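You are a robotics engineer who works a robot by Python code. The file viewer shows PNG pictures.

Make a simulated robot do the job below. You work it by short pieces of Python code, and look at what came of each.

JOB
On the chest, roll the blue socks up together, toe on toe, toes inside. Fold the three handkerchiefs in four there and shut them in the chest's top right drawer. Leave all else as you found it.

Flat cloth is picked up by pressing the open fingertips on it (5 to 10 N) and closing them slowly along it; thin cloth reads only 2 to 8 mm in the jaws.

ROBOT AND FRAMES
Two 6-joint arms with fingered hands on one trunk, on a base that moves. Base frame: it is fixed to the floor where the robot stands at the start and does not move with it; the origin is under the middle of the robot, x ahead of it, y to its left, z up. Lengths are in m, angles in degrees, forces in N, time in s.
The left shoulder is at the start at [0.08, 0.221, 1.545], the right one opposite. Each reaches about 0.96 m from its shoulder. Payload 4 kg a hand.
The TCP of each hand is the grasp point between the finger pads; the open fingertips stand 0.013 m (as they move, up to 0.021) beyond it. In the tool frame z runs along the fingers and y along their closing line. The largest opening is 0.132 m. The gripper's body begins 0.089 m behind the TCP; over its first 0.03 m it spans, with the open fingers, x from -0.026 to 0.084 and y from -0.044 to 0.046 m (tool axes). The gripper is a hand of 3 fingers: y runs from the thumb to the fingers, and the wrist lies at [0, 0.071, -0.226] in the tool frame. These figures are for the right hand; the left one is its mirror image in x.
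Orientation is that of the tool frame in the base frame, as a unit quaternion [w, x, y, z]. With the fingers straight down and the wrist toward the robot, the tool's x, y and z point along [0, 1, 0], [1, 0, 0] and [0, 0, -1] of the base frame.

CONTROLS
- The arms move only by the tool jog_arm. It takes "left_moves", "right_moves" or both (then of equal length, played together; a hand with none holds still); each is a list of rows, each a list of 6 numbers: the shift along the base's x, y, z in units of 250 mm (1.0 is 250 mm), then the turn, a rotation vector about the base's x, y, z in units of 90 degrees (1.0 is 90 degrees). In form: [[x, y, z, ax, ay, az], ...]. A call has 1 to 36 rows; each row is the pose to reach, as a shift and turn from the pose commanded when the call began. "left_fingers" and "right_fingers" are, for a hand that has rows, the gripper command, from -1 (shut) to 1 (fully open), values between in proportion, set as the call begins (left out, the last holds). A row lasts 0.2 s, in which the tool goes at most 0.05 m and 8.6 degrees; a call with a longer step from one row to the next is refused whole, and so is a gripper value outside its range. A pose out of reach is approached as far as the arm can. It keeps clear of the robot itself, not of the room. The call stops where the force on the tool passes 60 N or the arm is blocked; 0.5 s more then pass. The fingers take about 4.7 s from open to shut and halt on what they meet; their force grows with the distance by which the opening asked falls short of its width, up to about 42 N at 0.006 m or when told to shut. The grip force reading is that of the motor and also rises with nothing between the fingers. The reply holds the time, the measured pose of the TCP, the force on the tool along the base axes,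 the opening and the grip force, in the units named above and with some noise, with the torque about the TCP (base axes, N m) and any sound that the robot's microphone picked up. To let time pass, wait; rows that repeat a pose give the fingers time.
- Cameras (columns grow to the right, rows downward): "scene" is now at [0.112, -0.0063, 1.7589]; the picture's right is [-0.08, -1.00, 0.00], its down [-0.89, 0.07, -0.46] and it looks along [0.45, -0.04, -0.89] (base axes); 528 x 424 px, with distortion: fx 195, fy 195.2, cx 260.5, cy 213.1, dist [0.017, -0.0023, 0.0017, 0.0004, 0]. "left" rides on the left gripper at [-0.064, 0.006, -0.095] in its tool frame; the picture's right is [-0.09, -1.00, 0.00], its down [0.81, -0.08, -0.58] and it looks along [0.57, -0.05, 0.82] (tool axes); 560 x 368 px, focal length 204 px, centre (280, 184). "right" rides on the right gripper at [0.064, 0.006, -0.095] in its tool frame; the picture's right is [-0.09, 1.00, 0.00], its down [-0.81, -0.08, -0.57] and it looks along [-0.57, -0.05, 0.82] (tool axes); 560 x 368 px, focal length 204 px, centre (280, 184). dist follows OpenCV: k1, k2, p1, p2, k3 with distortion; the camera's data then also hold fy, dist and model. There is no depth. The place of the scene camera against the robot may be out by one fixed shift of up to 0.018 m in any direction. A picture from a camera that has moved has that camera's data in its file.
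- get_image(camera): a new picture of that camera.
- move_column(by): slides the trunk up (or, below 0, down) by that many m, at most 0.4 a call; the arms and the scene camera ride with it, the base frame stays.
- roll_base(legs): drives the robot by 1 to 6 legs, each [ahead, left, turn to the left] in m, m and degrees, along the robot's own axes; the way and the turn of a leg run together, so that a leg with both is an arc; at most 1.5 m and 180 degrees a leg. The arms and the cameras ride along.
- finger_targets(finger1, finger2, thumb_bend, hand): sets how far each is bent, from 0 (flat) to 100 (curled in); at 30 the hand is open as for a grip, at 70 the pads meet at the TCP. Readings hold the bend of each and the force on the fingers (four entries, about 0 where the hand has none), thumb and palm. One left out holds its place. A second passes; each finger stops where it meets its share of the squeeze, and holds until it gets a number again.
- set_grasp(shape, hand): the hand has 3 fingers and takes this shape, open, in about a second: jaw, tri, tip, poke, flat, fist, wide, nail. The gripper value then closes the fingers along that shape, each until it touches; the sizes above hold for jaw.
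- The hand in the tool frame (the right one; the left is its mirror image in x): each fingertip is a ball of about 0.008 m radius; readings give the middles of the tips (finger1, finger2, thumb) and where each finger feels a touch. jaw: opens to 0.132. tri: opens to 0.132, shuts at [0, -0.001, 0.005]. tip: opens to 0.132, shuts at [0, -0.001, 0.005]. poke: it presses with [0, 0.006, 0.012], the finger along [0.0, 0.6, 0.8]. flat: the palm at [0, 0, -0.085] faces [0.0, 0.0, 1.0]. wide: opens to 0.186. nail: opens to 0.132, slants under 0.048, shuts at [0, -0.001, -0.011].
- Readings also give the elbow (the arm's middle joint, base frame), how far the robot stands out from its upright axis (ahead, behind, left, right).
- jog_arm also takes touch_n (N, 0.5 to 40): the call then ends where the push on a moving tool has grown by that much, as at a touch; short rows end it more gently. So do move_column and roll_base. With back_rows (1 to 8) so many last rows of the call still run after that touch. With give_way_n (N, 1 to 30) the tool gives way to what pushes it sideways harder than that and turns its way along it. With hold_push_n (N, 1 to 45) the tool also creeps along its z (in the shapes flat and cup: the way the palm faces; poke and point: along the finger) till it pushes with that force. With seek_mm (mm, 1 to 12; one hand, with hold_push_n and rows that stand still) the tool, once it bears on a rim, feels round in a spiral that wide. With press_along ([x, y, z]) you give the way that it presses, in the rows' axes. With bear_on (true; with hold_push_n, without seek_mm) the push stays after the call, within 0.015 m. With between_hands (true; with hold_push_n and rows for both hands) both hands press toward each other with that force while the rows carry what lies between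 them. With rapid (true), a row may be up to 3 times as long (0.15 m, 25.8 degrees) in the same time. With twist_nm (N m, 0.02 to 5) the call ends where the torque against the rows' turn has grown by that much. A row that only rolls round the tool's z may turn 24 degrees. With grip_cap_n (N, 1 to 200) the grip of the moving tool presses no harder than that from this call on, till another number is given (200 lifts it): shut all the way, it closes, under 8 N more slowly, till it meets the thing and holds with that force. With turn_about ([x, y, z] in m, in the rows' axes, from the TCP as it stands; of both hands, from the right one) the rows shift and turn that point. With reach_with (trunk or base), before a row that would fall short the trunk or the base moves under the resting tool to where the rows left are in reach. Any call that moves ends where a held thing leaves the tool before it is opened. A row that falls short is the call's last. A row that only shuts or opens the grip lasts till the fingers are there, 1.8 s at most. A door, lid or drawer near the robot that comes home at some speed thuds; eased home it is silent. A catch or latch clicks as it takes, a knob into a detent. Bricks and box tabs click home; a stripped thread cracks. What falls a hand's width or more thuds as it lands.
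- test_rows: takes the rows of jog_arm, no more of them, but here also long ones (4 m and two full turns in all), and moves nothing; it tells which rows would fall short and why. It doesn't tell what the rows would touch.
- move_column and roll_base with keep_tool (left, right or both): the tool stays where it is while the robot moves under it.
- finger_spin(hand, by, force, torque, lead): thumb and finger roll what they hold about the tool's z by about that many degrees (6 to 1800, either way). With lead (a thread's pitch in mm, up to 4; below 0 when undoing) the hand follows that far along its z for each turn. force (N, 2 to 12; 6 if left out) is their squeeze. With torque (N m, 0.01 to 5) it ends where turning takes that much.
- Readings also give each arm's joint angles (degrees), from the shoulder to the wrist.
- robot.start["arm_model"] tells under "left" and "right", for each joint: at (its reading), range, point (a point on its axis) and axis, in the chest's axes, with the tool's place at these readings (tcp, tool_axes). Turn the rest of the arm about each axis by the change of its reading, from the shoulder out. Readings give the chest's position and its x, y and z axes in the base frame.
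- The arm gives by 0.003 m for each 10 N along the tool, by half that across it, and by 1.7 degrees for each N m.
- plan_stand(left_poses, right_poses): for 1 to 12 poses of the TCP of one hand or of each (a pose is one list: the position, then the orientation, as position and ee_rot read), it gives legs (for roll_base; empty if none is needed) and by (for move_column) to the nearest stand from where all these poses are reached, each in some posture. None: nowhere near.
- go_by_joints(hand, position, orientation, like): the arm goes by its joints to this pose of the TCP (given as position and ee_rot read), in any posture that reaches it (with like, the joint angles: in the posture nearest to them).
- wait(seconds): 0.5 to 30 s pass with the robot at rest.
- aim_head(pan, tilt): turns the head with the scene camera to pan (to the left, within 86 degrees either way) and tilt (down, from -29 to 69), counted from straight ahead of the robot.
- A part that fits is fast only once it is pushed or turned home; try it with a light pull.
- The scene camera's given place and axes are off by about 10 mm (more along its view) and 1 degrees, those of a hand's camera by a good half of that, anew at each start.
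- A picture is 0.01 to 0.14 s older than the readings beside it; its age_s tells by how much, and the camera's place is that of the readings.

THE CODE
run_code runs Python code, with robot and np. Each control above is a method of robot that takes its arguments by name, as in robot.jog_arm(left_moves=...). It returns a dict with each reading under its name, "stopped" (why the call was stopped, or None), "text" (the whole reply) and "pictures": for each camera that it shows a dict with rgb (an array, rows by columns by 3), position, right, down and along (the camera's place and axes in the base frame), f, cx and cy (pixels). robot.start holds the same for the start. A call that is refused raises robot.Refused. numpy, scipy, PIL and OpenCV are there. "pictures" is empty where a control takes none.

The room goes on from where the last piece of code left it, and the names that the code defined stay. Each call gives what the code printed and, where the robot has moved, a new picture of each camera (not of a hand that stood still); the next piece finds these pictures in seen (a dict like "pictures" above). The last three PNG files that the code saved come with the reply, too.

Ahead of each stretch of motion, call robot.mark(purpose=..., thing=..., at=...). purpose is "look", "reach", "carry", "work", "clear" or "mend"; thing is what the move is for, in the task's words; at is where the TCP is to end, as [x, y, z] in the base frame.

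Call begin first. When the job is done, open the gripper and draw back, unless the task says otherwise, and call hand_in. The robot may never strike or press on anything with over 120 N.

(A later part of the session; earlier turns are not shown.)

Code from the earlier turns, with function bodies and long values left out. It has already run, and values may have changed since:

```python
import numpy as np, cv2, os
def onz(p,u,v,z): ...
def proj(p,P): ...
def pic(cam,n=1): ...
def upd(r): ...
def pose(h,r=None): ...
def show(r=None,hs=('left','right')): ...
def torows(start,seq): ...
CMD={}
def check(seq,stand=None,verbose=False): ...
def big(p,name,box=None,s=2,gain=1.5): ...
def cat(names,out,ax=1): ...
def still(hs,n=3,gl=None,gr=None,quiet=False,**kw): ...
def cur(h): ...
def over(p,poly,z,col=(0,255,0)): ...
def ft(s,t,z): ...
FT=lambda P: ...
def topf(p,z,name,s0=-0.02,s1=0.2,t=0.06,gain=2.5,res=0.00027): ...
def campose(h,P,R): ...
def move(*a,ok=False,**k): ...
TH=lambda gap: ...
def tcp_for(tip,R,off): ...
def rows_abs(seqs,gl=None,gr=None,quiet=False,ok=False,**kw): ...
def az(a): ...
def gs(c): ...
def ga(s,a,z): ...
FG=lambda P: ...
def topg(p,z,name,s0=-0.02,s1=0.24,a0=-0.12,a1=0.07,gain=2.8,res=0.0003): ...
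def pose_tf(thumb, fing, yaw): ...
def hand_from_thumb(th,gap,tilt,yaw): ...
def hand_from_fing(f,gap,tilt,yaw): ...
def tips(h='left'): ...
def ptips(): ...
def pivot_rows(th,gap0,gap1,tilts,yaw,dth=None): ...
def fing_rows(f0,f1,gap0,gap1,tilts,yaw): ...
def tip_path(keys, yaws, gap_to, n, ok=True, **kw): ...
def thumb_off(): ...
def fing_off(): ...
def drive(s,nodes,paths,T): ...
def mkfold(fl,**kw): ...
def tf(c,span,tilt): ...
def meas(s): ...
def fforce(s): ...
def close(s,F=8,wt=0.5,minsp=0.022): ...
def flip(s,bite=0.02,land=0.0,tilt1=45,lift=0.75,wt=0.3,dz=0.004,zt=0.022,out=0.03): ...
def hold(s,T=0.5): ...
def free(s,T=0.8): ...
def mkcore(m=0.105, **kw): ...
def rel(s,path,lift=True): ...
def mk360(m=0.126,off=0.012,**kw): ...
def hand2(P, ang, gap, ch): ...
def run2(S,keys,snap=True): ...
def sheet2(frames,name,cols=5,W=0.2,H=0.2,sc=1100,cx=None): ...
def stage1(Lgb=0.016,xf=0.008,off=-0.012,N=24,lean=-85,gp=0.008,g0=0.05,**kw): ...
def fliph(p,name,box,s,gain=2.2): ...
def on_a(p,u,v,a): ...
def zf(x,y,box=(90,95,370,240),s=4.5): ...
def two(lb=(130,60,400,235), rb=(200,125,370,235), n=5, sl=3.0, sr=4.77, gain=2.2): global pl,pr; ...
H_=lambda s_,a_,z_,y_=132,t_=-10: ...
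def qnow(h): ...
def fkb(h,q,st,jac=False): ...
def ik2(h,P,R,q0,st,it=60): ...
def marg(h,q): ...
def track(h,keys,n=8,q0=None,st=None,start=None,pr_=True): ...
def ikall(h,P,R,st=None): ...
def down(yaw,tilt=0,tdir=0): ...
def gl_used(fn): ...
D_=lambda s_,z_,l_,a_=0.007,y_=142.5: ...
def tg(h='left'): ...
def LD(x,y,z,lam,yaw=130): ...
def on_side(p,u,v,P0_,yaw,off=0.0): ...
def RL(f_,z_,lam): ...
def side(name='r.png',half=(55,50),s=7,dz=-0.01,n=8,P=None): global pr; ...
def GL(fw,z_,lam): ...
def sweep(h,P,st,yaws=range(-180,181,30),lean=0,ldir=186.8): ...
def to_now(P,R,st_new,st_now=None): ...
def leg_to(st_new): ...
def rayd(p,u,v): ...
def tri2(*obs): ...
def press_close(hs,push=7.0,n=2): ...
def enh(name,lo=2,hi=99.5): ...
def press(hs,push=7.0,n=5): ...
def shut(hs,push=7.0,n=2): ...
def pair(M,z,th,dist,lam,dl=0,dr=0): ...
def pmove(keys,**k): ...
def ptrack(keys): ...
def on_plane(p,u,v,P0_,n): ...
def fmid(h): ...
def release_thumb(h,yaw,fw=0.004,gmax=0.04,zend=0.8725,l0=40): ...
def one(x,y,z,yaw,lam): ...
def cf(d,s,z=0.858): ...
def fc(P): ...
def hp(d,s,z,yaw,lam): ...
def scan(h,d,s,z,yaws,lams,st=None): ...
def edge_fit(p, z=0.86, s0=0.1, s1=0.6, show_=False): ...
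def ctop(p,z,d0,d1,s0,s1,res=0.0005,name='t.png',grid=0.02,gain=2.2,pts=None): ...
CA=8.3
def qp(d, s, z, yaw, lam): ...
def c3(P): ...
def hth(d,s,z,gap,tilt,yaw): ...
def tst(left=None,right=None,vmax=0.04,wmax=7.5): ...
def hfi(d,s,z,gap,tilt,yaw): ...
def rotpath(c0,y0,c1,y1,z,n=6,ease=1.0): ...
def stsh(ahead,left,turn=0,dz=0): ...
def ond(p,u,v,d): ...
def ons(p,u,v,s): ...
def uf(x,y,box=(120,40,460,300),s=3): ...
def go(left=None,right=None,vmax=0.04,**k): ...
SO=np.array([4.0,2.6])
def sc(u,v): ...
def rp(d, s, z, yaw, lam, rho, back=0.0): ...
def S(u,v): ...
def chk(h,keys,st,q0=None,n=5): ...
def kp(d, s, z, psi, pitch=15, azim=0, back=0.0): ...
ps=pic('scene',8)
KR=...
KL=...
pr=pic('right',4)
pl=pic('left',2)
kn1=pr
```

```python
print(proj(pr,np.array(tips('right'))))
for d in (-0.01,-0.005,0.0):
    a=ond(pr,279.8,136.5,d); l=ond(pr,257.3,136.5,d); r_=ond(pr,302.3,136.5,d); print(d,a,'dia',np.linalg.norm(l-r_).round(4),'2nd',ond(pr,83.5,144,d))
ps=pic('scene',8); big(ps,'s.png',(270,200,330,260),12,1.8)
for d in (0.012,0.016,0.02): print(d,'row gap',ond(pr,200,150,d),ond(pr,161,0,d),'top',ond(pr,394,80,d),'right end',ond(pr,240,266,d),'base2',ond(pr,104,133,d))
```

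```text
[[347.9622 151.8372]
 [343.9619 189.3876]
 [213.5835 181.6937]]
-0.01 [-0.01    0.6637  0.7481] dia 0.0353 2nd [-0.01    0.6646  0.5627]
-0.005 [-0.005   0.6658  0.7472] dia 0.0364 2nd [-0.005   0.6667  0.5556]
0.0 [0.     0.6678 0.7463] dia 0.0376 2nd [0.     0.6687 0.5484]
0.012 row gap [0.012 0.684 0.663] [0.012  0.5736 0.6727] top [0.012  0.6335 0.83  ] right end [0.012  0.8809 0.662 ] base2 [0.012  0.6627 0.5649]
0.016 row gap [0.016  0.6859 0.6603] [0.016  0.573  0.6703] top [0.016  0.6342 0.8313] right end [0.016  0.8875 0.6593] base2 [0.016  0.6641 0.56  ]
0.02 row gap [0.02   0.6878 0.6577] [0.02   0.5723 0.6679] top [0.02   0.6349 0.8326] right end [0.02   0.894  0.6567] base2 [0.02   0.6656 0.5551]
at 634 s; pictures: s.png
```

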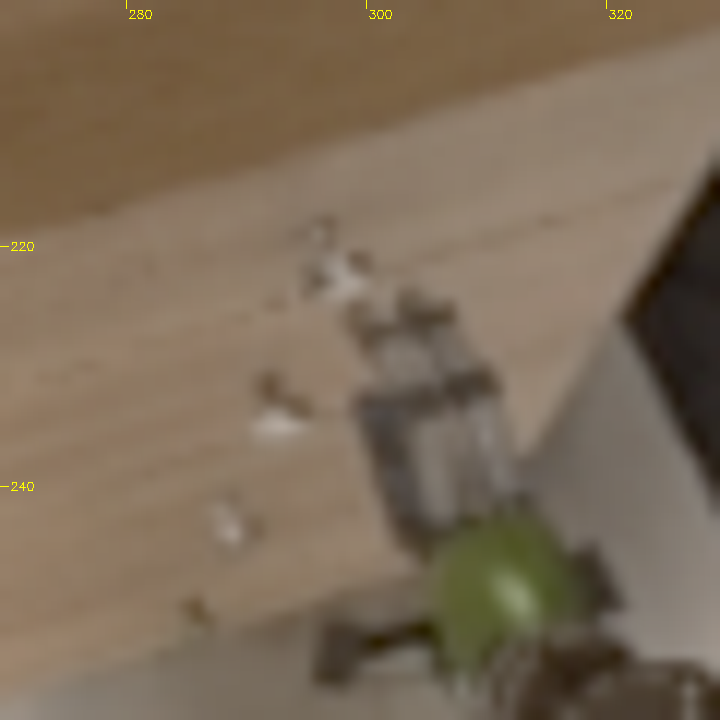

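```python
press(['left'],4.5,3); zc=cur('left')[0][2]
KL=[hp(0.10,0.352,zc,108,0),hp(0.050,0.345,zc,114,0)]
KR=[kp(-0.03,0.668,0.751,179,6),kp(-0.001,0.668,0.749,178,4)]
robot.mark(purpose='reach',thing='top right drawer (knob); red handkerchief slid to the edge',at=[float(v) for v in KR[-1][0]])
r=go(KL,KR,0.014)
pr=pic('right',3); pl=pic('left',2)
big(pr,'r.png',(150,60,420,290),3.8,2.2); big(pl,'l.png',(80,0,480,300),2.2,2.2)
ctop(pl,0.866,-0.06,0.14,0.25,0.45,0.0004,'t.png',gain=2.2)
print([c3(t) for t in tips('right')])
X,e=tri2((kn1,279.8,136.5),(pr,283,178)); 
```

```text
pressed {'left': (0.8767, 4.7)}
t 637.9 stopped None stand [0.0677, 0.2393, -5.9] 1.4703
  left [0.5976 0.3061 0.8772] yaw 122 z [ 0. -0. -1.] F [1.0, 0.0, 3.2] gap 0.0675 gf 0.0 ff [0.0, 0.0, 0.0, 0.1, 0.0, 0.0] q [-6.7, 2.1, 0.0, 95.3, 29.5, -69.5, 130.8]
  right [ 0.5866 -0.0225  0.7489] yaw -18 z [ 0.99  0.14 -0.07] F [-0.3, 1.3, 0.2] gap 0.0591 gf 0.0 ff [2.0, 0.1, 0.1, 0.1, 0.1, 0.1] q [10.2, -2.4, 0.0, 50.1, 76.2, -18.9, -91.4]
  * right_touch: [[0.0125, 0.0391, 0.0148], -, -]
[array([0.0002, 0.6572, 0.7861]), array([0.0003, 0.6825, 0.7853]), array([-0.0049,  0.667 ,  0.7087])]
at 638 s; pictures: scene, right, left, r.png, l.png, t.png
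```

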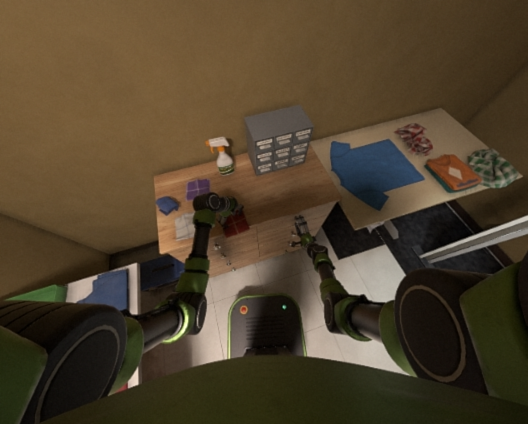

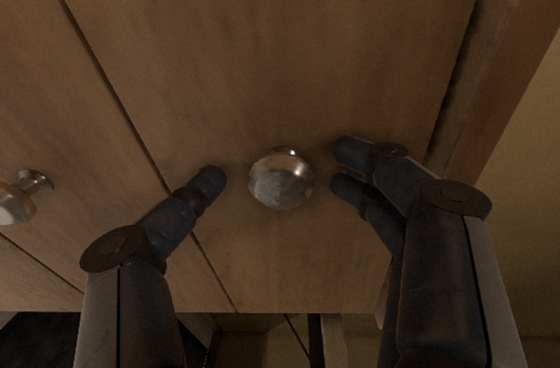

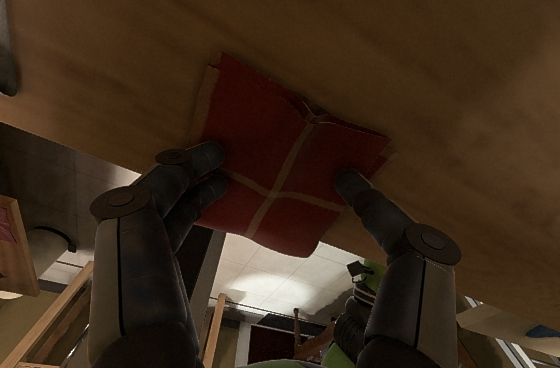

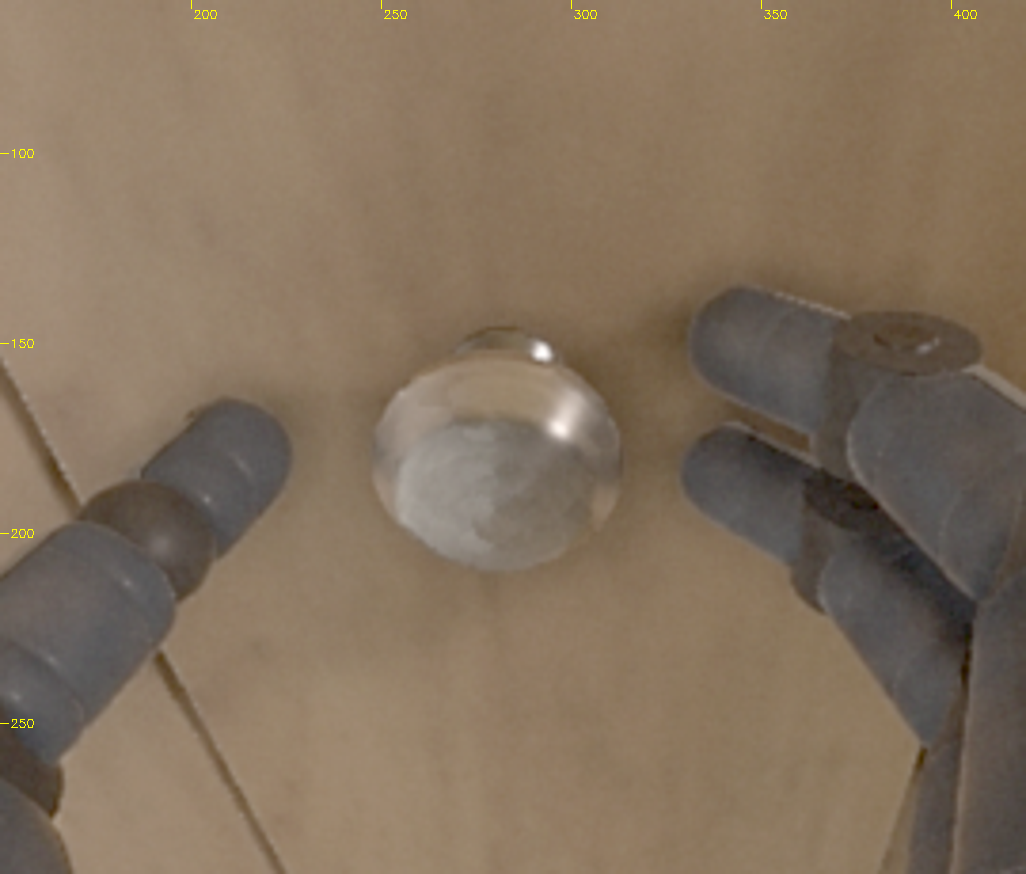

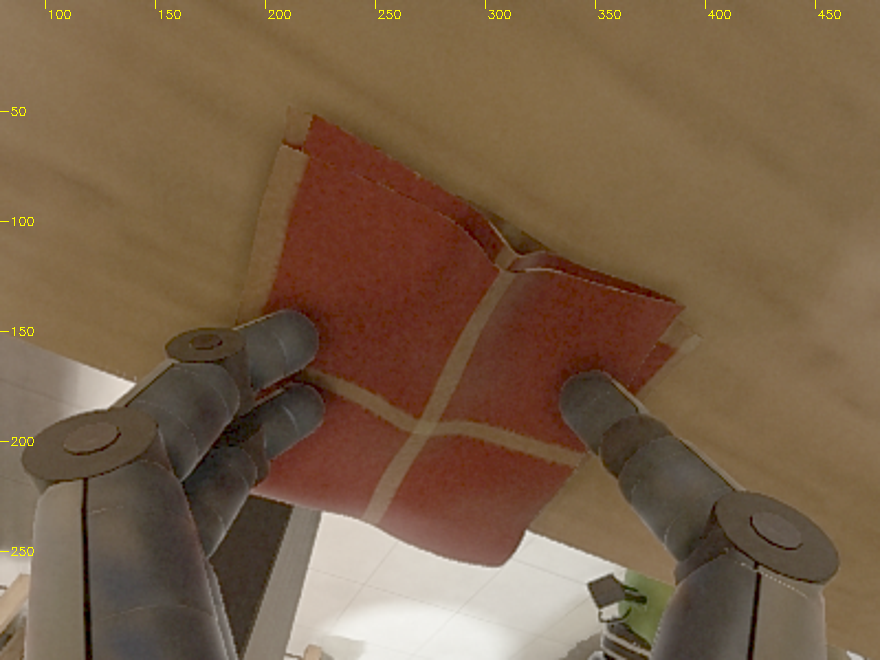

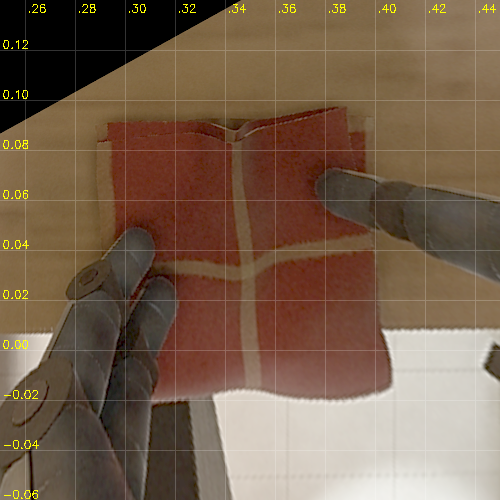

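```python
X,e=tri2((kn1,279.8+2,136.5+3),(pr,280.5+2.2,179.5+3.6)); print(c3(X),e)
seq=[kp(-0.003,0.668,0.749,178,3)]*8
r=rows_abs({'right':seq},gr=0.0,grip_cap_n=32)
pr=pic('right',3); big(pr,'r.png',(150,60,420,290),3.8,2.2)
print([c3(t) for t in tips('right')])
o=track('right',[kp(d,0.668,0.749,178,3) for d in (-0.1,-0.18,-0.23,-0.26,-0.28,-0.30)])
```

```text
[-0.016   0.6636  0.7508] [0.0002, 0.0002]
t 640.2 stopped None stand [0.0679, 0.2393, -5.8] 1.4702
  right [ 0.5904 -0.0227  0.7482] yaw -25 z [ 0.99  0.14 -0.06] F [11.2, 1.5, -0.4] gap 0.0202 gf 31.4 ff [20.9, 11.3, 0.1, 0.0, 32.3, 0.1] q [10.3, -1.6, 0.0, 48.4, 81.8, -19.0, -97.1]
  * right_touch: [[0.0112, 0.0141, -0.0004], [-0.0093, 0.0152, -0.0068], [-0.0009, -0.0149, -0.0028]]
[array([-0.0009,  0.657 ,  0.7599]), array([-0.0012,  0.6812,  0.7568]), array([-0.0027,  0.6683,  0.7328])]
   right [ 0.49  -0.036  0.749] [  25  -14   60   78  -29 -104] err 0.000 dq 3 margin 48 elbow [0.08 0.04 1.1 ] wrist [ 0.27 -0.07  0.83]
   right [ 0.41  -0.048  0.749] [  51  -21   64   69  -46 -116] err 0.000 dq 4 margin 45 elbow [0.08 0.09 1.11] wrist [ 0.19 -0.08  0.83]
   right [ 0.361 -0.055  0.749] [  78  -22   65   55  -62 -127] err 0.000 dq 4 margin 29 elbow [0.12 0.11 1.11] wrist [ 0.14 -0.09  0.83]
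   right [ 0.331 -0.059  0.749] [  94  -21   64   46  -71 -134] err 0.000 dq 2 margin 13 elbow [0.15 0.11 1.11] wrist [ 0.11 -0.09  0.83]
   right [ 0.311 -0.062  0.749] [ 104  -20   64   41  -76 -139] err 0.000 dq 1 margin 3 elbow [0.16 0.1  1.11] wrist [ 0.09 -0.1   0.83]
   right [ 0.292 -0.065  0.749] [ 112  -19   63   36  -80 -143] err 0.000 dq 1 margin -5 elbow [0.17 0.09 1.1 ] wrist [ 0.07 -0.1   0.83]
at 640 s; pictures: scene, right, r.png
```

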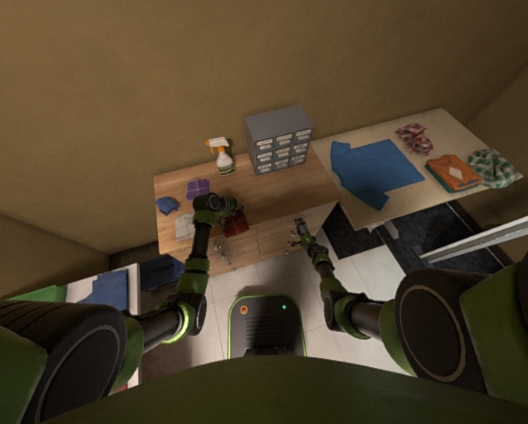

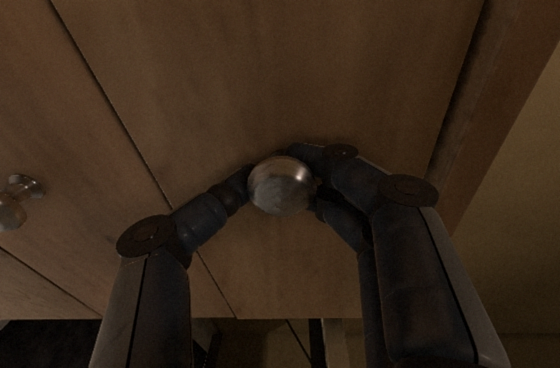

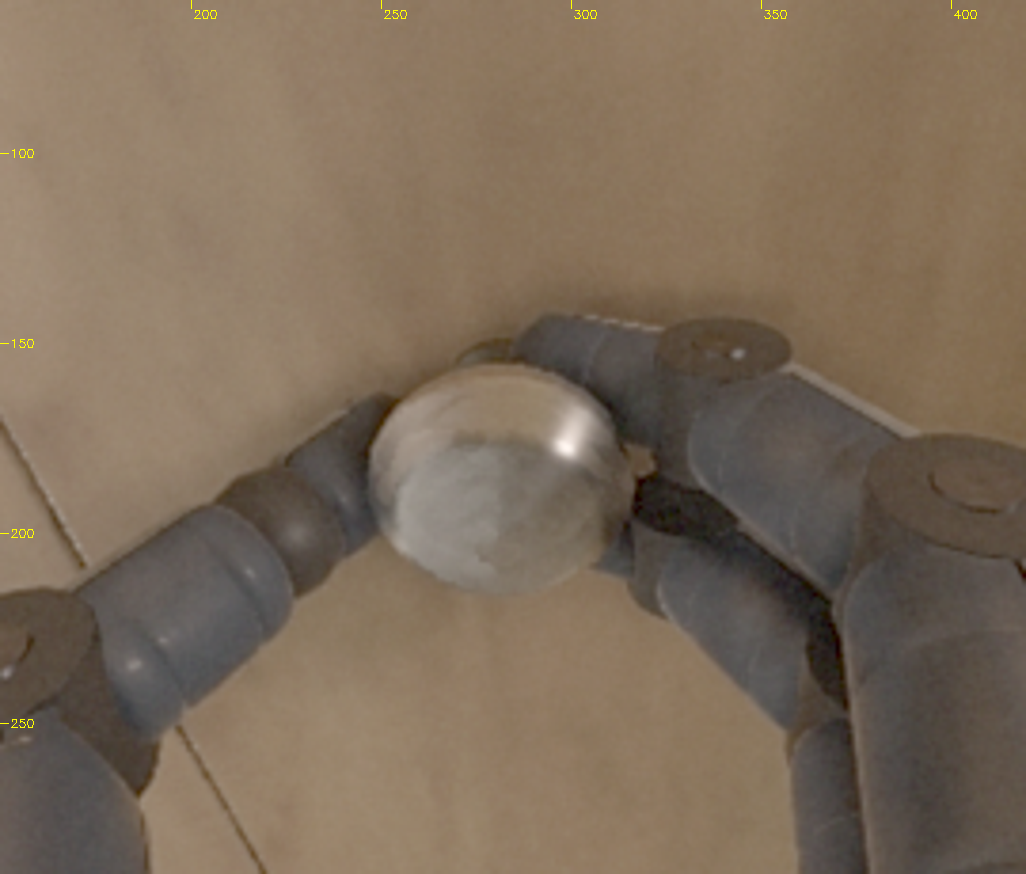

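```python
P0,R0_=cur('right'); print(c3(P0))
def pullrows(L,n):
    u=np.linspace(0,1,n+1)[1:]; e=u*u*(3-2*u)*0.6+0.4*u
    return [(P0-az(CA)*L*x,R0_) for x in e]
sq=pullrows(0.27,18)
print(robot.test_rows(right_moves=torows(cur('right'),sq))['text'][:500]); print([round(float(c3(p)[0]),3) for p,_ in sq])
```

```text
[-0.0043  0.6693  0.7482]
every row is in reach
right fingertips at the last pose, as now bent (base frame): [[0.32, -0.049, 0.761], [0.323, -0.073, 0.757], [0.32, -0.06, 0.733]]
[-0.012, -0.022, -0.034, -0.049, -0.065, -0.082, -0.101, -0.12, -0.139, -0.159, -0.178, -0.196, -0.214, -0.23, -0.244, -0.257, -0.267, -0.274]
at 640 s; pictures: scene
```

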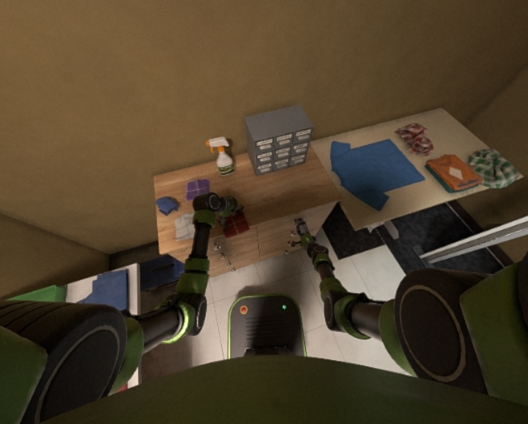

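```python
sq=pullrows(0.245,18)
robot.mark(purpose='work',thing='top right drawer (open)',at=[float(v) for v in sq[-1][0]])
r=rows_abs({'right':sq},give_way_n=8,ok=True); CMD.pop('right',None)
print(c3(pose('right')[0]),[c3(t) for t in tips('right')])
ps=pic('scene',8); big(ps,'s.png',(200,170,380,310),6,1.8)
pr=pic('right',3); big(pr,'r.png',None,2,2.2)
```

```text
t 644.5 stopped None stand [0.0677, 0.2393, -5.9] 1.4703
  right [ 0.3439 -0.0586  0.7481] yaw -25 z [ 0.99  0.15 -0.06] F [6.1, -0.1, 0.3] gap 0.019 gf 32.2 ff [26.2, 14.0, 0.0, 0.1, 37.6, 0.1] q [86.3, -21.2, 0.0, 64.4, 50.8, -67.0, -130.6]
  * right_touch: [[0.0103, 0.0131, 0.0005], [-0.0082, 0.0147, -0.0053], [0.0002, -0.0152, -0.0021]]
[-0.2523  0.6692  0.7481] [array([-0.25  ,  0.6569,  0.7599]), array([-0.2506,  0.6813,  0.7558]), array([-0.2518,  0.6682,  0.7327])]
at 645 s; pictures: scene, right, s.png, r.png
```

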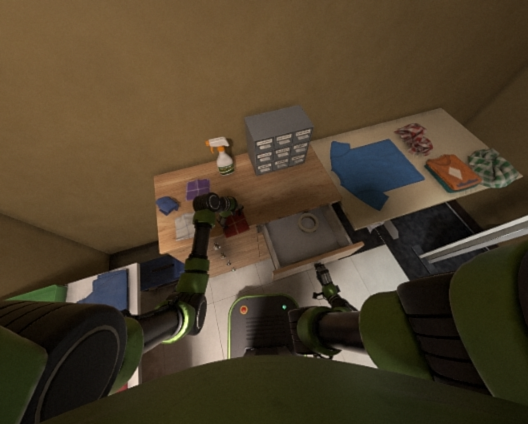

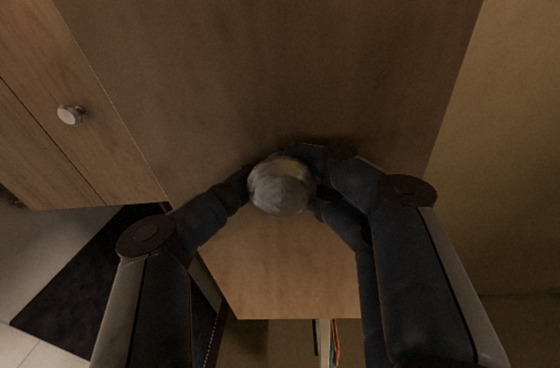

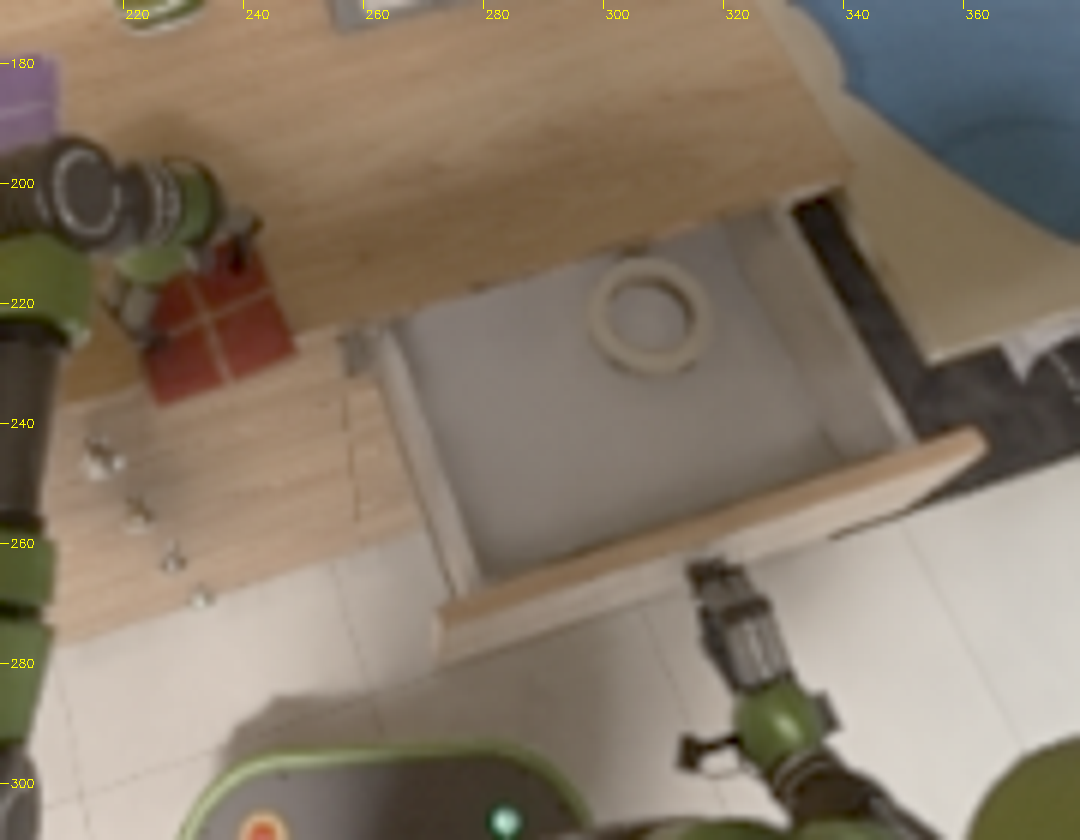

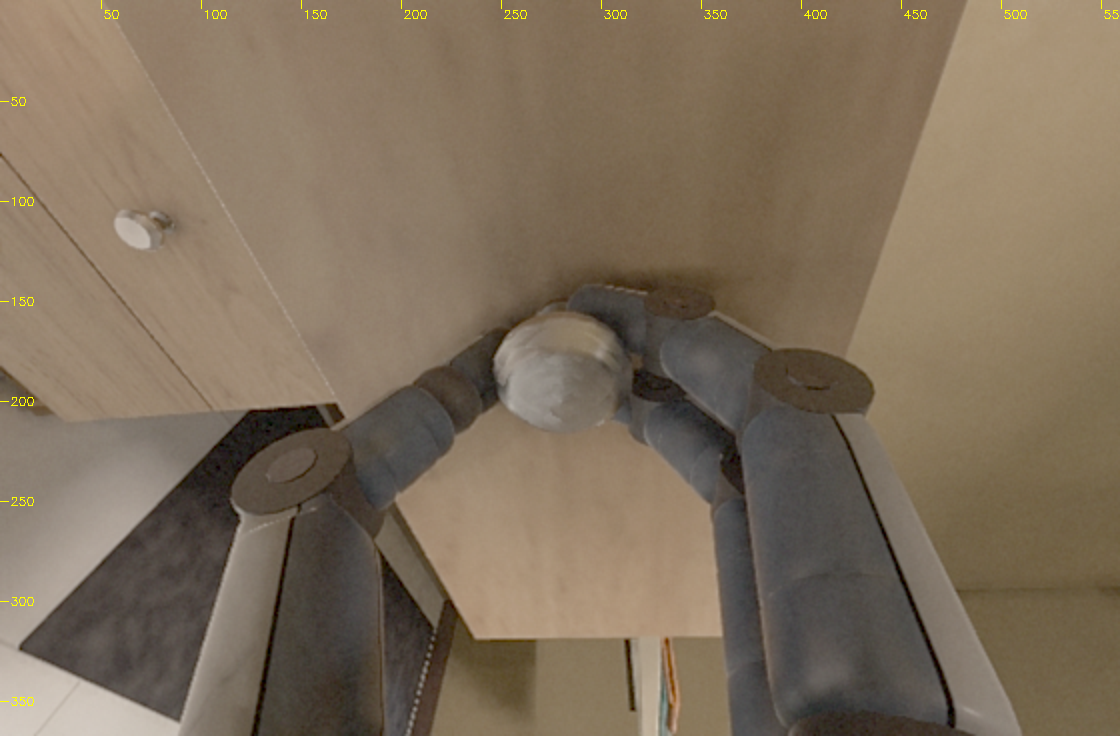

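```python
ps=pic('scene',12); dr1=ps
big(ps,'s.png',(250,190,370,285),9,1.8); enh('s.png',1,99.5)
def S(u,v): return (ps,u-SO[0],v-SO[1])
print('front top corners',c3(onz(*S(273,270.5),0.834)),c3(onz(*S(362,240.5),0.834)))
for z in (0.79,0.81,0.83): print(z,'left wall top',c3(onz(*S(264,224),z)),c3(onz(*S(277,268),z)),'right wall top',c3(onz(*S(329.5,204),z)),c3(onz(*S(350.5,242.5),z)))
for z in (0.68,0.70,0.72): print(z,'floor left',c3(onz(*S(268.5,223),z)),c3(onz(*S(280.5,265),z)),'floor right',c3(onz(*S(320,209),z)),c3(onz(*S(338.5,245.5),z)),'tape',c3(onz(*S(307.5,222),z+0.024)),c3(onz(*S(308.5,231.5),z+0.024)))
ctop(ps,0.69,-0.28,0.12,0.42,0.95,0.0007,'t.png',gain=1.8)
```

```text
front top corners [-0.2214  0.4563  0.834 ] [-0.2228  0.8881  0.834 ]
0.79 left wall top [0.017  0.4951 0.79  ] [-0.2089  0.4817  0.79  ] right wall top [0.0174 0.8615 0.79  ] [-0.2067  0.8577  0.79  ]
0.81 left wall top [0.0082 0.4922 0.81  ] [-0.2125  0.4792  0.81  ] right wall top [0.0087 0.8505 0.81  ] [-0.2104  0.8467  0.81  ]
0.83 left wall top [-0.0005  0.4894  0.83  ] [-0.2162  0.4766  0.83  ] right wall top [-0.0001  0.8394  0.83  ] [-0.2142  0.8357  0.83  ]
0.68 floor left [0.0628 0.537  0.68  ] [-0.1801  0.518   0.68  ] floor right [0.0525 0.8538 0.68  ] [-0.1809  0.8488  0.68  ] tape [-0.0105  0.7402  0.704 ] [-0.0642  0.7218  0.704 ]
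0.7 floor left [0.0541 0.5336 0.7   ] [-0.1839  0.515   0.7   ] floor right [0.0441 0.8441 0.7   ] [-0.1848  0.8392  0.7   ] tape [-0.0179  0.7326  0.724 ] [-0.0705  0.7146  0.724 ]
0.72 floor left [0.0454 0.5303 0.72  ] [-0.1878  0.512   0.72  ] floor right [0.0356 0.8344 0.72  ] [-0.1886  0.8296  0.72  ] tape [-0.0253  0.725   0.744 ] [-0.0768  0.7074  0.744 ]
at 645 s; pictures: s.png, t.png
```

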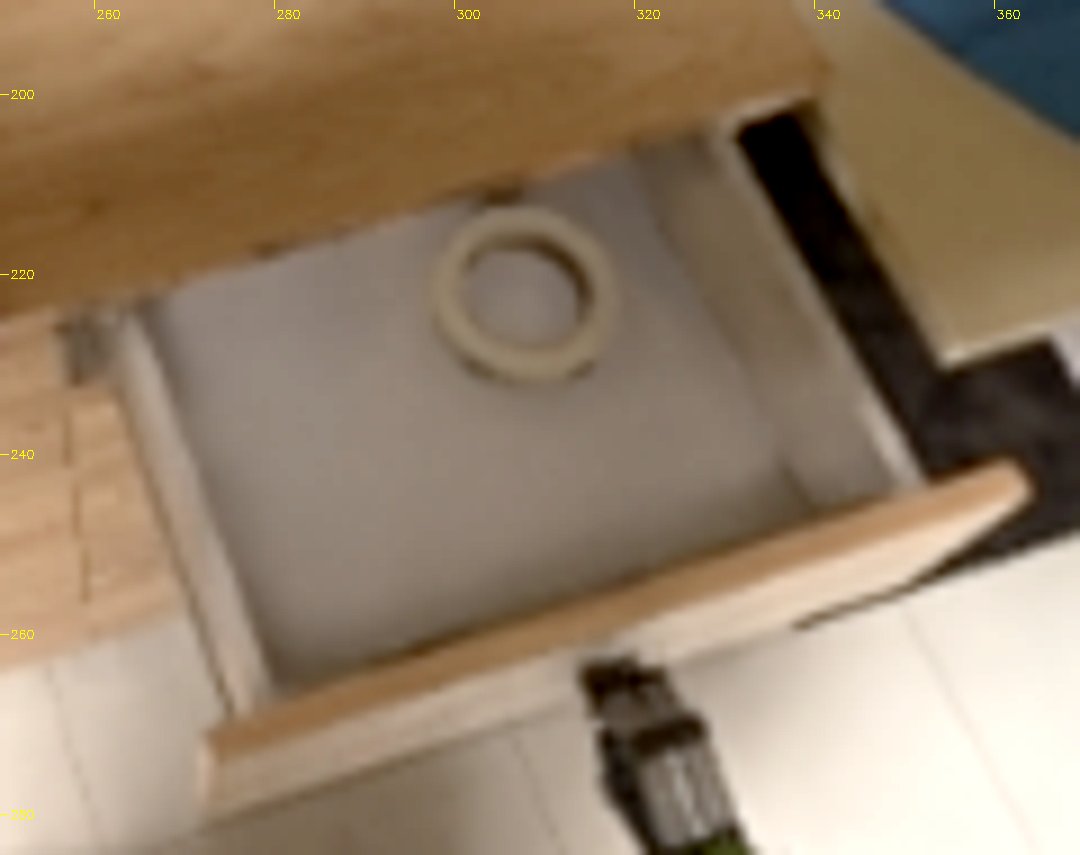

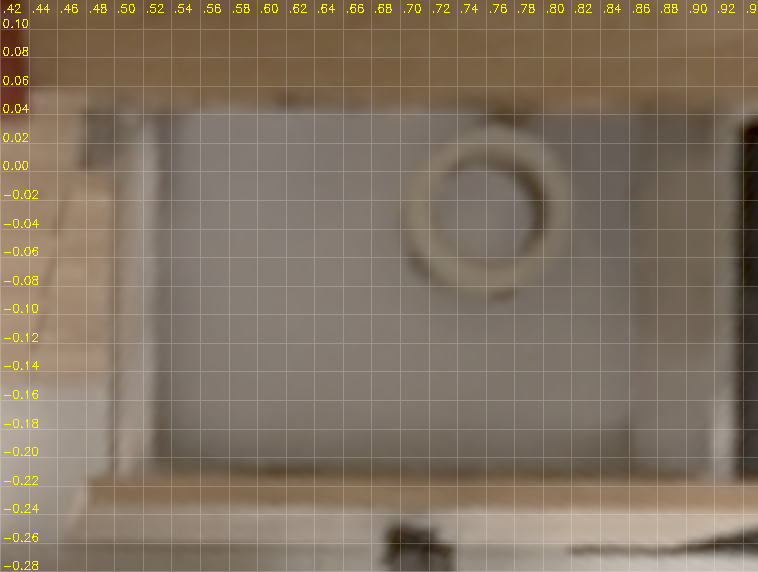

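```python
P0,R0_=cur('right'); print(c3(P0))
K0=[(P0-az(CA)*0.021,R0_)]
for nm,K in [('straight',[kp(-0.299,0.669,0.749,178,5,8),kp(-0.302,0.669,0.80,178,14,10),kp(-0.285,0.655,0.885,180,24,8),kp(-0.20,0.55,0.92,180,26,3),kp(-0.11,0.40,0.90,180,23,0),kp(-0.055,0.347,0.874,180,20,0)])]:
    print(nm,tst(None,K0+K)); o=track('right',K0+K)
```

```text
[-0.2541  0.669   0.7481]
straight right hand would fall short: row 8, 9, 10, 11, 12, 13, 14, 15, 16, 17 (row 8: the arm would meet the robot's body; short by 0.042 m and 2.0 degrees; a
   right [ 0.321 -0.062  0.748] [  97  -21   64   45  -72 -136] err 0.000 dq 1 margin 10 elbow [0.15 0.11 1.11] wrist [ 0.1  -0.1   0.83]
   right [ 0.293 -0.067  0.749] [ 101  -17   64   36  -79 -140] err 0.000 dq 1 margin 6 elbow [0.15 0.08 1.1 ] wrist [ 0.08 -0.13  0.84]
   right [ 0.29  -0.067  0.801] [  95  -27   89   30  -84 -128] err 0.000 dq 4 margin 6 elbow [0.15 0.15 1.12] wrist [ 0.1  -0.13  0.92]
   right [ 0.305 -0.051  0.887] [  80  -40  117   25  -83 -107] err 0.000 dq 4 margin 13 elbow [0.11 0.22 1.16] wrist [ 0.13 -0.1   1.04]
   right [0.374 0.066 0.922] [-20 -47 126  -1 -55   4] err 0.000 dq 21 margin 17 elbow [-0.11 -0.05  1.19] wrist [0.21 0.03 1.08]
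   right [0.441 0.228 0.902] [-60 -22 110 -20 -69  50] err 0.000 dq 14 margin 22 elbow [ 0.07 -0.07  1.11] wrist [0.26 0.2  1.06]
   right [0.488 0.288 0.876] [-61 -11  94 -24 -64  53] err 0.000 dq 2 margin 39 elbow [ 0.11 -0.01  1.1 ] wrist [0.3  0.26 1.02]
at 645 s; pictures: scene
```

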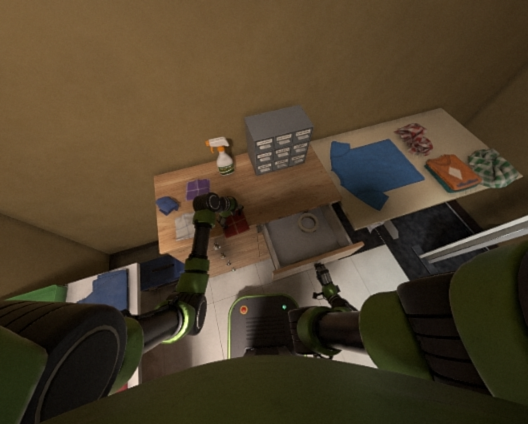

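```python
K=[kp(-0.299,0.672,0.749,178,5,10),kp(-0.30,0.70,0.80,178,18,26),kp(-0.285,0.72,0.882,180,34,36),kp(-0.19,0.70,0.912,180,44,26),kp(-0.10,0.57,0.915,180,42,6),kp(-0.075,0.42,0.895,180,30,0),kp(-0.055,0.347,0.874,180,20,0)]
print(tst(None,K0+K,0.048,8.2)); o=track('right',K0+K)
for P,R in K: print(c3(P),'thumb tip',c3(P+R@np.array([0,-0.038,0.005])),'thumb knuckle',c3(P+R@np.array([0,-0.07,-0.045])),'cam',c3(P+R@np.array([0.084,0,-0.095])))
```

```text
right hand would fall short: row 14 (row 14: the arm would meet the robot's body; short by 0.026 m and 3.0 degrees; another posture of the arm reaches
   right [ 0.321 -0.062  0.748] [  97  -21   64   45  -72 -136] err 0.000 dq 1 margin 10 elbow [0.15 0.11 1.11] wrist [ 0.1  -0.1   0.83]
   right [ 0.293 -0.07   0.749] [  99  -16   63   36  -80 -140] err 0.000 dq 1 margin 8 elbow [0.14 0.08 1.1 ] wrist [ 0.09 -0.14  0.84]
   right [ 0.297 -0.099  0.802] [  81  -18   86   26  -87 -126] err 0.000 dq 4 margin 11 elbow [0.12 0.09 1.1 ] wrist [ 0.14 -0.21  0.94]
   right [ 0.316 -0.116  0.885] [  64  -21  111   15  -97 -114] err 0.000 dq 4 margin 18 elbow [0.09 0.1  1.11] wrist [ 0.21 -0.22  1.07]
   right [ 0.407 -0.082  0.915] [ 34 -21 120   6 -97 -74] err 0.000 dq 5 margin 18 elbow [0.05 0.08 1.11] wrist [ 0.31 -0.15  1.12]
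   right [0.477 0.061 0.918] [-10 -23 121   1 -90 -10] err 0.000 dq 8 margin 19 elbow [0.02 0.   1.11] wrist [0.36 0.03 1.12]
   right [0.479 0.213 0.898] [-48 -18 109 -11 -75  36] err 0.000 dq 6 margin 27 elbow [ 0.07 -0.04  1.1 ] wrist [0.32 0.19 1.07]
   right [0.488 0.288 0.876] [-61 -11  94 -24 -64  53] err 0.000 dq 2 margin 39 elbow [ 0.11 -0.01  1.1 ] wrist [0.3  0.26 1.02]
[-0.3039  0.6729  0.7494] thumb tip [-0.3025  0.6713  0.7112] thumb knuckle [-0.3545  0.6793  0.6837] cam [-0.4114  0.6066  0.7606]
[-0.3043  0.7021  0.8015] thumb tip [-0.3111  0.704   0.7639] thumb knuckle [-0.3632  0.7281  0.7489] cam [-0.4215  0.6658  0.8337]
[-0.2884  0.7224  0.8848] thumb tip [-0.3022  0.7325  0.8505] thumb knuckle [-0.3502  0.7674  0.8519] cam [-0.4014  0.7008  0.9379]
[-0.1932  0.7016  0.9155] thumb tip [-0.2137  0.7116  0.8847] thumb knuckle [-0.266   0.7371  0.8964] cam [-0.2915  0.656   0.9815]
[-0.1037  0.5704  0.9183] thumb tip [-0.1253  0.5727  0.8868] thumb knuckle [-0.1835  0.5788  0.8964] cam [-0.1827  0.4942  0.9819]
[-0.0793  0.42    0.8975] thumb tip [-0.094   0.42    0.8621] thumb knuckle [-0.1533  0.42    0.8594] cam [-0.1616  0.336   0.945 ]
[-0.0597  0.347   0.8757] thumb tip [-0.068   0.347   0.8383] thumb knuckle [-0.1259  0.347   0.8253] cam [-0.149   0.263   0.9082]
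at 645 s; pictures: scene
```

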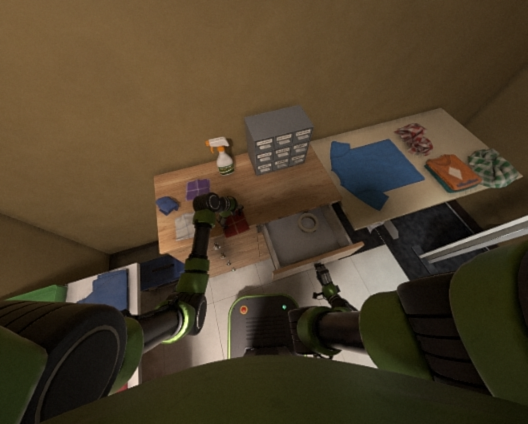

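```python
K=[kp(-0.299,0.672,0.749,178,5,10),kp(-0.30,0.712,0.80,178,18,28),kp(-0.283,0.755,0.88,180,34,38),kp(-0.18,0.73,0.91,180,44,28),kp(-0.085,0.585,0.915,180,42,7),kp(-0.075,0.425,0.895,180,30,0),kp(-0.055,0.347,0.874,180,20,0)]
print(tst(None,K0+K,0.048,8.2)); o=track('right',K0+K)
ps=pic('scene',6); pl=pic('left',3)
```

```text
every row is in reach
   right [ 0.321 -0.062  0.748] [  97  -21   64   45  -72 -136] err 0.000 dq 1 margin 10 elbow [0.15 0.11 1.11] wrist [ 0.1  -0.1   0.83]
   right [ 0.293 -0.07   0.749] [  99  -16   63   36  -80 -140] err 0.000 dq 1 margin 8 elbow [0.14 0.08 1.1 ] wrist [ 0.09 -0.14  0.84]
   right [ 0.299 -0.111  0.802] [  80  -16   84   26  -88 -126] err 0.000 dq 3 margin 11 elbow [0.12 0.08 1.1 ] wrist [ 0.15 -0.23  0.94]
   right [ 0.323 -0.151  0.883] [  65  -15  106   14  -98 -116] err 0.000 dq 3 margin 17 elbow [0.11 0.07 1.1 ] wrist [ 0.22 -0.26  1.07]
   right [ 0.421 -0.11   0.913] [ 37 -16 116   6 -99 -78] err 0.000 dq 5 margin 16 elbow [0.08 0.06 1.1 ] wrist [ 0.33 -0.18  1.12]
   right [0.494 0.048 0.918] [ -7 -20 119   2 -91 -14] err 0.000 dq 9 margin 17 elbow [0.03 0.01 1.11] wrist [0.38 0.02 1.12]
   right [0.48  0.208 0.898] [-48 -18 110 -11 -74  35] err 0.000 dq 6 margin 27 elbow [ 0.07 -0.04  1.1 ] wrist [0.32 0.18 1.07]
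   right [0.488 0.288 0.876] [-61 -11  94 -24 -64  53] err 0.000 dq 2 margin 39 elbow [ 0.11 -0.01  1.1 ] wrist [0.3  0.26 1.02]
at 645 s; pictures: scene
```

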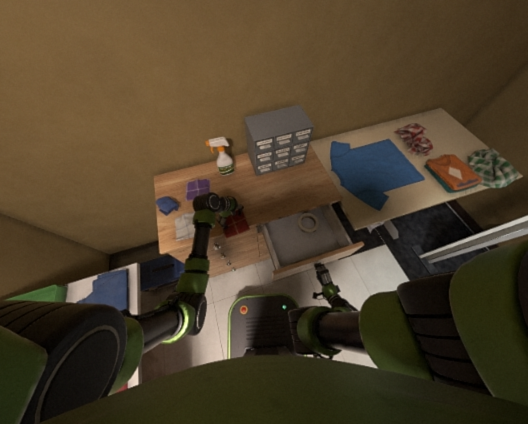

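```python
sq=[(P0-az(CA)*x,R0_) for x in (0.005,0.012,0.018,0.021)]
robot.mark(purpose='work',thing='top right drawer (open)',at=[float(v) for v in sq[-1][0]])
r=rows_abs({'right':sq},ok=True); assert not r['stopped'] and r['right_wrist_force'][0]<20
robot.mark(purpose='clear',thing='top right drawer (knob)',at=[float(v) for v in K[4][0]])
r=still(['right'],n=6,gr=0.055); assert r['right_finger_gap']>0.045
KL=[hp(0.05,0.345,0.90,114,0),hp(0.055,0.33,0.935,114,0),hp(0.075,0.26,0.95,112,0),hp(0.09,0.19,0.945,110,0),hp(0.098,0.145,0.93,108,0)]
r=go(KL,K[:5],0.048,wmax=8.2)
pr=pic('right',4); ps=pic('scene',8); dr2=(pr,ps)
big(pr,'r.png',None,2,2.2); big(ps,'s.png',(160,170,380,300),5,1.8)
```

```text
t 645.9 stopped None stand [0.0677, 0.2393, -5.9] 1.4703
  right [ 0.3231 -0.0616  0.7481] yaw -25 z [ 0.99  0.15 -0.06] F [6.0, -0.7, 0.0] gap 0.019 gf 32.2 ff [26.1, 13.9, 0.0, 0.0, 38.4, 0.0] q [97.0, -20.6, 0.0, 64.1, 44.8, -72.6, -135.5]
  * right_touch: [[0.0096, 0.0126, -0.0004], [-0.0095, 0.0142, -0.0062], [-0.0001, -0.0146, -0.0017]]
t 650.4 stopped None stand [0.0677, 0.2393, -5.9] 1.4703
  right [ 0.3224 -0.0618  0.7483] yaw -25 z [ 0.99  0.14 -0.06] F [0.5, 1.1, 0.3] gap 0.0552 gf 0.0 ff [0.4, 1.6, 0.0, 0.1, 0.1, 0.1] q [97.0, -20.5, 0.0, 64.0, 44.8, -72.6, -135.5]
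  * right_touch: [[0.0109, 0.0358, 0.0139], [-0.0118, 0.0358, 0.0139], -]
t 654.3 stopped None stand [0.0677, 0.2393, -5.9] 1.4703
  left [0.615  0.511  0.9294] yaw 116 z [-0.   -0.01 -1.  ] F [-0.6, -0.3, -0.1] gap 0.0675 gf 0.0 ff [0.1, 0.0, 0.0, 0.1, 0.1, 0.1] q [22.5, 7.7, 0.0, 97.2, 39.9, -95.5, 106.9]
  right [0.4948 0.0485 0.9192] yaw 16 z [ 0.72  0.19 -0.67] F [0.7, -0.2, 0.3] gap 0.0554 gf 0.1 ff [0.0, 0.1, 0.0, 0.0, 0.0, 0.0] q [-7.0, -20.4, 0.0, 119.6, 1.5, -91.3, -13.9]
at 654 s; pictures: scene, right, left, r.png, s.png
```

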